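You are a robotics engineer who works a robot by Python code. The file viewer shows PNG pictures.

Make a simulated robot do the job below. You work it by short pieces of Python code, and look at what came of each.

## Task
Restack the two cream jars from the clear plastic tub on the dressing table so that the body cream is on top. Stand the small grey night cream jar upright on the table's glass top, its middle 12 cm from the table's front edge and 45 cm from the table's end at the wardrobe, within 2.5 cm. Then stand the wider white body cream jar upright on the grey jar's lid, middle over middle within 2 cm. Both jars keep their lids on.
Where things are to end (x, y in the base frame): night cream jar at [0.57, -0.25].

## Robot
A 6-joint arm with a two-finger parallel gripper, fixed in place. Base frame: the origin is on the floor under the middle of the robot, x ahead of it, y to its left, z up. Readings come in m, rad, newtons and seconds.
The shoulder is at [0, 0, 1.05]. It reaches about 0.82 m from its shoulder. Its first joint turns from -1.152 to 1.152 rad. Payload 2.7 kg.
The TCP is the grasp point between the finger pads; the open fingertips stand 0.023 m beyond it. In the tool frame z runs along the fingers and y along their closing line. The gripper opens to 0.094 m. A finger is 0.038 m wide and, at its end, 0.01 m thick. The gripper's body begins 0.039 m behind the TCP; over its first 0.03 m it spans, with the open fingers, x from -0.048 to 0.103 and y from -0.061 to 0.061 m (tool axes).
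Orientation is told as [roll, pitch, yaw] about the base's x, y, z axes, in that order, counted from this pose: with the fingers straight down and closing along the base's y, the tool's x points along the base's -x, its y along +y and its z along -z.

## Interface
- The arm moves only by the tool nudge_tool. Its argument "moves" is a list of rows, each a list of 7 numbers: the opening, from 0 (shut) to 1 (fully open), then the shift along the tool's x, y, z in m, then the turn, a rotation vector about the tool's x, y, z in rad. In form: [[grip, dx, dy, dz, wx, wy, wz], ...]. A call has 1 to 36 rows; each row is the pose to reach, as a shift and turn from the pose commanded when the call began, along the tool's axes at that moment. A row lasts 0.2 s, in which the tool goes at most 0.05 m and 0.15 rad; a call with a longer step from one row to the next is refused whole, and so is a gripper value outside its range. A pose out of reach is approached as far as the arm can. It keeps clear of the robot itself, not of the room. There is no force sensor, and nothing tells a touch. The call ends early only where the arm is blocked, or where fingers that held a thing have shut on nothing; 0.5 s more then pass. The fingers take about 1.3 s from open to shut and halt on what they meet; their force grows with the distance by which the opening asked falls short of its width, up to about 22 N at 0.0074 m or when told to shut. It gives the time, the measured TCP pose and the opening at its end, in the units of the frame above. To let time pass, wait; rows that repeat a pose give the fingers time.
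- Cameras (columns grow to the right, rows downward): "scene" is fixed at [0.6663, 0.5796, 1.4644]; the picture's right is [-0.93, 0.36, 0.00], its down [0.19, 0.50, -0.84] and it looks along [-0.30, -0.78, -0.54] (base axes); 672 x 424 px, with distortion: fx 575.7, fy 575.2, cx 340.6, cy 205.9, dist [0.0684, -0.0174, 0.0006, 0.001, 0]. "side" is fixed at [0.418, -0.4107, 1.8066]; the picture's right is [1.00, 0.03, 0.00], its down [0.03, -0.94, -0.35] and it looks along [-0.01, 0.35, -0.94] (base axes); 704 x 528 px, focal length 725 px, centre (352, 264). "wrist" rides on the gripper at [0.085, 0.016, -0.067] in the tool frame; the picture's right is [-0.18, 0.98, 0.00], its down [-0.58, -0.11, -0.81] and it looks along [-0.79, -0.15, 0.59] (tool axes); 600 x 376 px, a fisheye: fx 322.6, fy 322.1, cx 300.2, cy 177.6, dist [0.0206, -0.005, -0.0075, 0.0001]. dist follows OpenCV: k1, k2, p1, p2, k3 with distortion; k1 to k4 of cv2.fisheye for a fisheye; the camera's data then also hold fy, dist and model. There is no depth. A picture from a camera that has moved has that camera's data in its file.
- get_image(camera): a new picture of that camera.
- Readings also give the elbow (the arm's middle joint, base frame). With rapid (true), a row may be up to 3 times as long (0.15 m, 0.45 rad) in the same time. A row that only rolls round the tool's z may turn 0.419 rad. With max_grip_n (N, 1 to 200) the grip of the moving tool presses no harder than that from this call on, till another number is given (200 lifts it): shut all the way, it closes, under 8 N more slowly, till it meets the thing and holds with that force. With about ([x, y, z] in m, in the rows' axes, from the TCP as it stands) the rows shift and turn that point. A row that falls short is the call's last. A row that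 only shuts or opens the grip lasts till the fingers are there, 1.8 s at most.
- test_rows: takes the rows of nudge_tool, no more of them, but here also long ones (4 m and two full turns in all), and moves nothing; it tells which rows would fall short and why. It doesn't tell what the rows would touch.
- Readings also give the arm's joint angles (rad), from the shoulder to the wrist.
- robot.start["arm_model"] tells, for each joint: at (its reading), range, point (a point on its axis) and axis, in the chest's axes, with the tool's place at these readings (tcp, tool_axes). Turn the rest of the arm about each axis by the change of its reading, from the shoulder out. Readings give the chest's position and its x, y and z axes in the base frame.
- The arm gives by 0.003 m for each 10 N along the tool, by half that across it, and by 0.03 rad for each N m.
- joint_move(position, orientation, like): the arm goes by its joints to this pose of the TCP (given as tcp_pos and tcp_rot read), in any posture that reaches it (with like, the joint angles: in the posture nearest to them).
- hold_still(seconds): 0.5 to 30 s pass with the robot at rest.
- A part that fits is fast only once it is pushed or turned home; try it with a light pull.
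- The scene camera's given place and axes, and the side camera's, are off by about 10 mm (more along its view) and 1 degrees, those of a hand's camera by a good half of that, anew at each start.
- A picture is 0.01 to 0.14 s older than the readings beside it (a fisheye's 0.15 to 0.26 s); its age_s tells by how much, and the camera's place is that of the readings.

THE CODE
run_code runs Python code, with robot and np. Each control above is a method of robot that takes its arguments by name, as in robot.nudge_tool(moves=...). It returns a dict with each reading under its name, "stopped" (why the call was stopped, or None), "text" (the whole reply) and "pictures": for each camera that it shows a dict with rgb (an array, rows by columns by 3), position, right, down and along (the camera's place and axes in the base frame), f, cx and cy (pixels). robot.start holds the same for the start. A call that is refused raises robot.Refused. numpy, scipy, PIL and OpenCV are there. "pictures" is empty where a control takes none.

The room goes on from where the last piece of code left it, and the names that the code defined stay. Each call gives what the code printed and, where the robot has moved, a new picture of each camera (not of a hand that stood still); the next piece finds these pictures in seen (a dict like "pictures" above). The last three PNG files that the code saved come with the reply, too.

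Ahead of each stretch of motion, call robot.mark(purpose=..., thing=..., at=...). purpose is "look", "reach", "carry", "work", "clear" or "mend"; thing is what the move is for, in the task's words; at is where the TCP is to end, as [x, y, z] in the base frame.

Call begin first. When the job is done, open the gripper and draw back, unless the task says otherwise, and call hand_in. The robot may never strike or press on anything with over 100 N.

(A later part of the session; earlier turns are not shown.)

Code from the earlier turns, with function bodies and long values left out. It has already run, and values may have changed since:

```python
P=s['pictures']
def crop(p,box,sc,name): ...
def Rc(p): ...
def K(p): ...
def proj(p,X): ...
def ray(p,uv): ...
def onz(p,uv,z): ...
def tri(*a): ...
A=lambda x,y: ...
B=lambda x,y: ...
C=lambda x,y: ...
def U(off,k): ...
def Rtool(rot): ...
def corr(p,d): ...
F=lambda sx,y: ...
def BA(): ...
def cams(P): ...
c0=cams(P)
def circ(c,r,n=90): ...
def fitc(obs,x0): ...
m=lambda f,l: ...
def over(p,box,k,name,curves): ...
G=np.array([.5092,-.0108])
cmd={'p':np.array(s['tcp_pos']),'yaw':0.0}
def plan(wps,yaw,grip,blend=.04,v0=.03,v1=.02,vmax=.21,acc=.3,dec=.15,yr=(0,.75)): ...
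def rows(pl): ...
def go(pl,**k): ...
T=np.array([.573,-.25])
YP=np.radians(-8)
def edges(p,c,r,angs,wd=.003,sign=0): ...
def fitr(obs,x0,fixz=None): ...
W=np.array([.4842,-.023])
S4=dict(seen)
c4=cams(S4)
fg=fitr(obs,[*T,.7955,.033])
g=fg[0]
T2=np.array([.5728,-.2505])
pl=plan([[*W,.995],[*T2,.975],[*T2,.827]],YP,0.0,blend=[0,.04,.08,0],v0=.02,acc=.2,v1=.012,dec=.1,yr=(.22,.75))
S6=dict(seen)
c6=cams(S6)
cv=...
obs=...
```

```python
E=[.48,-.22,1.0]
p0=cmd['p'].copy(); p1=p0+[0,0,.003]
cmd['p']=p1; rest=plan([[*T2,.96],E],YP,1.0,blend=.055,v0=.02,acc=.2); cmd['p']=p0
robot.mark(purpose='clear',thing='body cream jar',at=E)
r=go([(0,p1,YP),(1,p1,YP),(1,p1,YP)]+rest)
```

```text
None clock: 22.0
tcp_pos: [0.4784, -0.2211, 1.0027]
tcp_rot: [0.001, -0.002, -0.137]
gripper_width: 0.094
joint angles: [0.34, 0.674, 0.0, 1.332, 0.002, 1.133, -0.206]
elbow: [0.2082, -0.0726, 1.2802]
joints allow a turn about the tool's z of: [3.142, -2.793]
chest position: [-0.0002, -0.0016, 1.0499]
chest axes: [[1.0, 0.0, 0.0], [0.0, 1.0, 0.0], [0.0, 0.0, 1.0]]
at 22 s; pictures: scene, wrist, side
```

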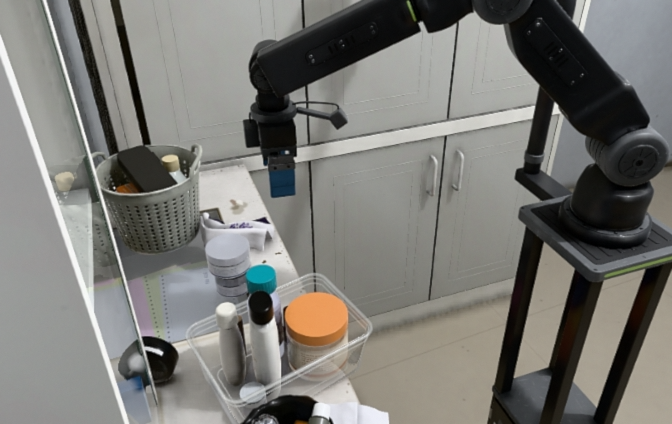

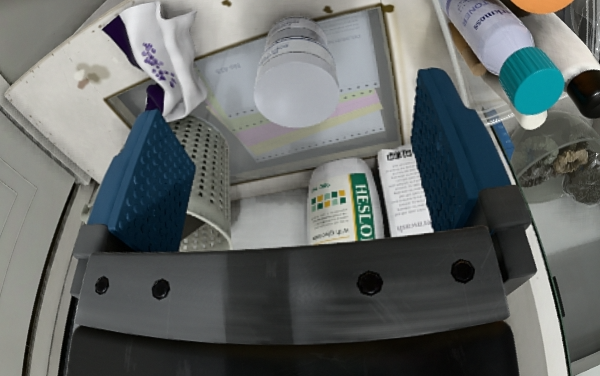

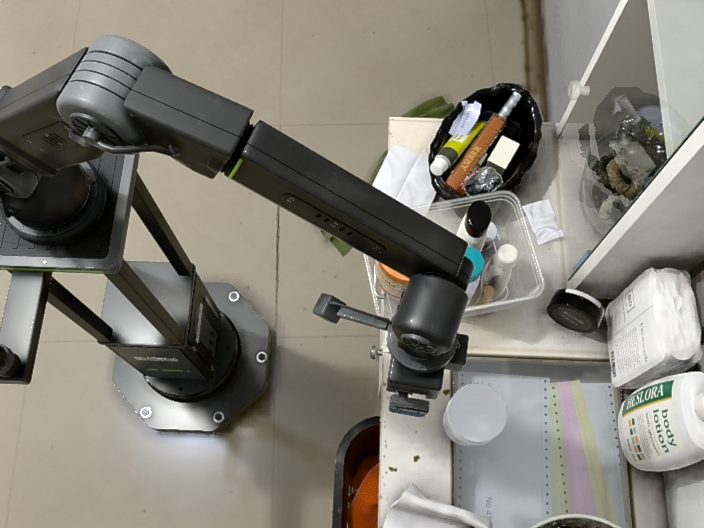

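```python
S7=dict(seen); c7=cams(S7)
obs=[(c7[k],edges(c7[k],[.575,-.25,.842],.0375,np.arange(0,360,10),wd=.004)) for k in('scene','side')]
f=fitr(obs,[.575,-.25,.842,.0375]);print('white',f,'offset',np.linalg.norm(f[0][:2]-g[:2]))
cv=[(circ([*g[:2],.75],.031,50),'lime'),(circ(f[0][:3],f[0][3],50),'red')]
over(c7['scene'],(190,220,280,310),9,'a.png',cv)
over(c7['wrist'],(230,0,370,140),6,'b.png',cv)
crop(np.hstack([P['scene']['rgb'][130:,80:400],S7['scene']['rgb'][130:,80:400]]),(0,0,640,294),2,'c.png')
```

```text
white (array([ 0.5747, -0.2515,  0.8444,  0.0379]), np.float64(0.00038)) offset 0.002220360331117435
at 22 s; pictures: a.png, b.png, c.png
```

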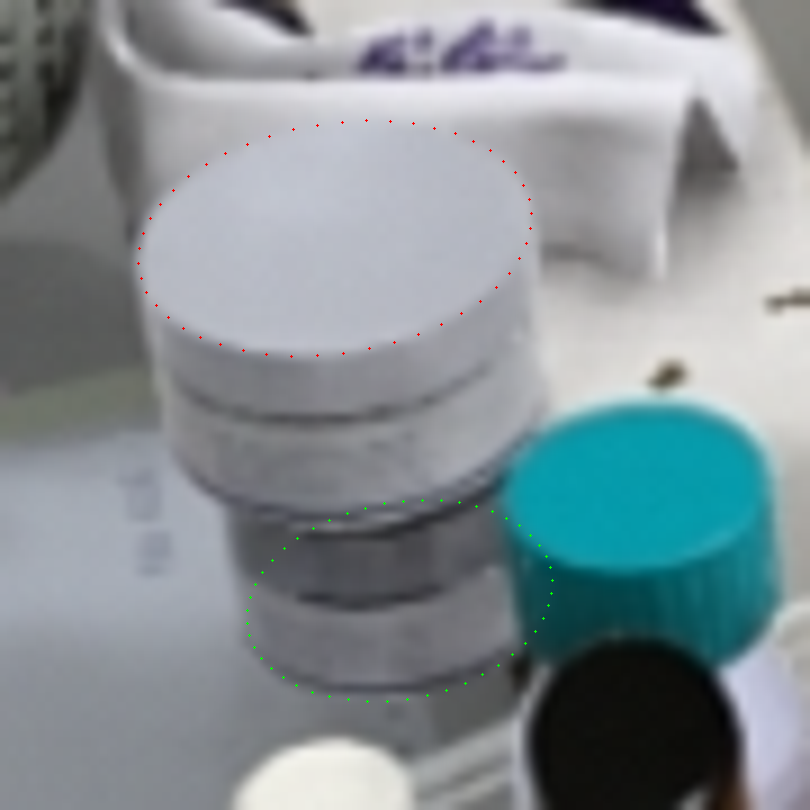

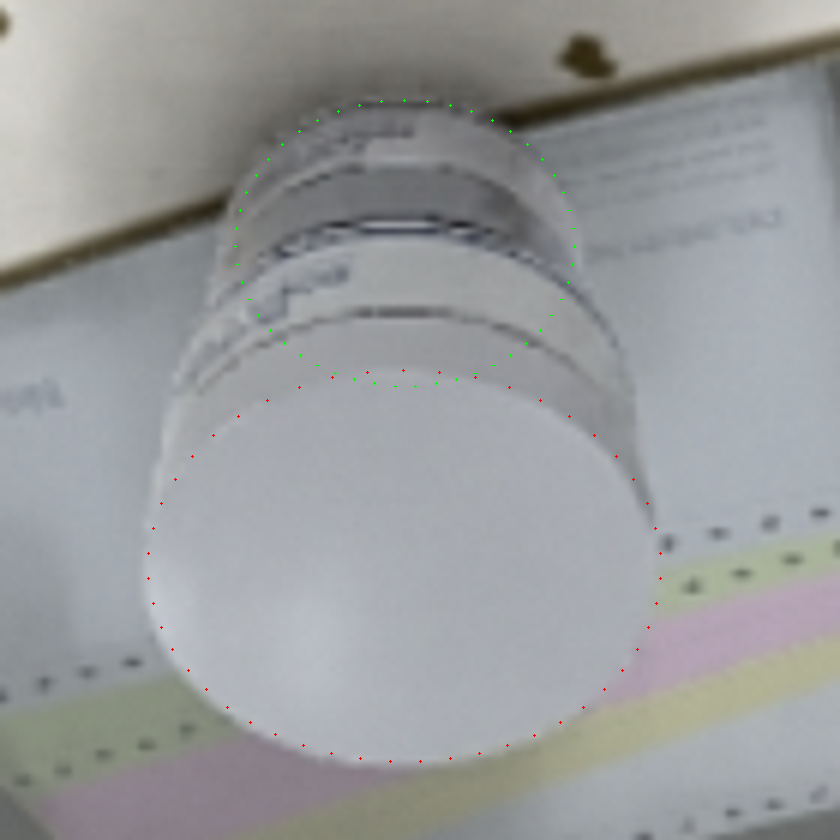

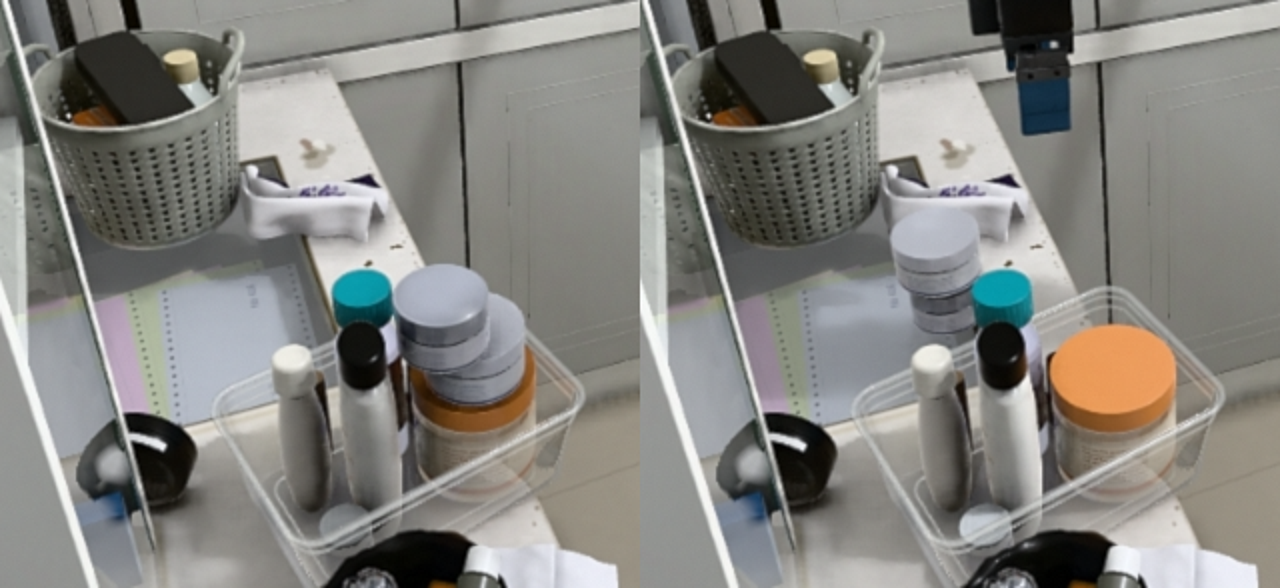

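Request:
hand_in()

```text
Handed in.
```

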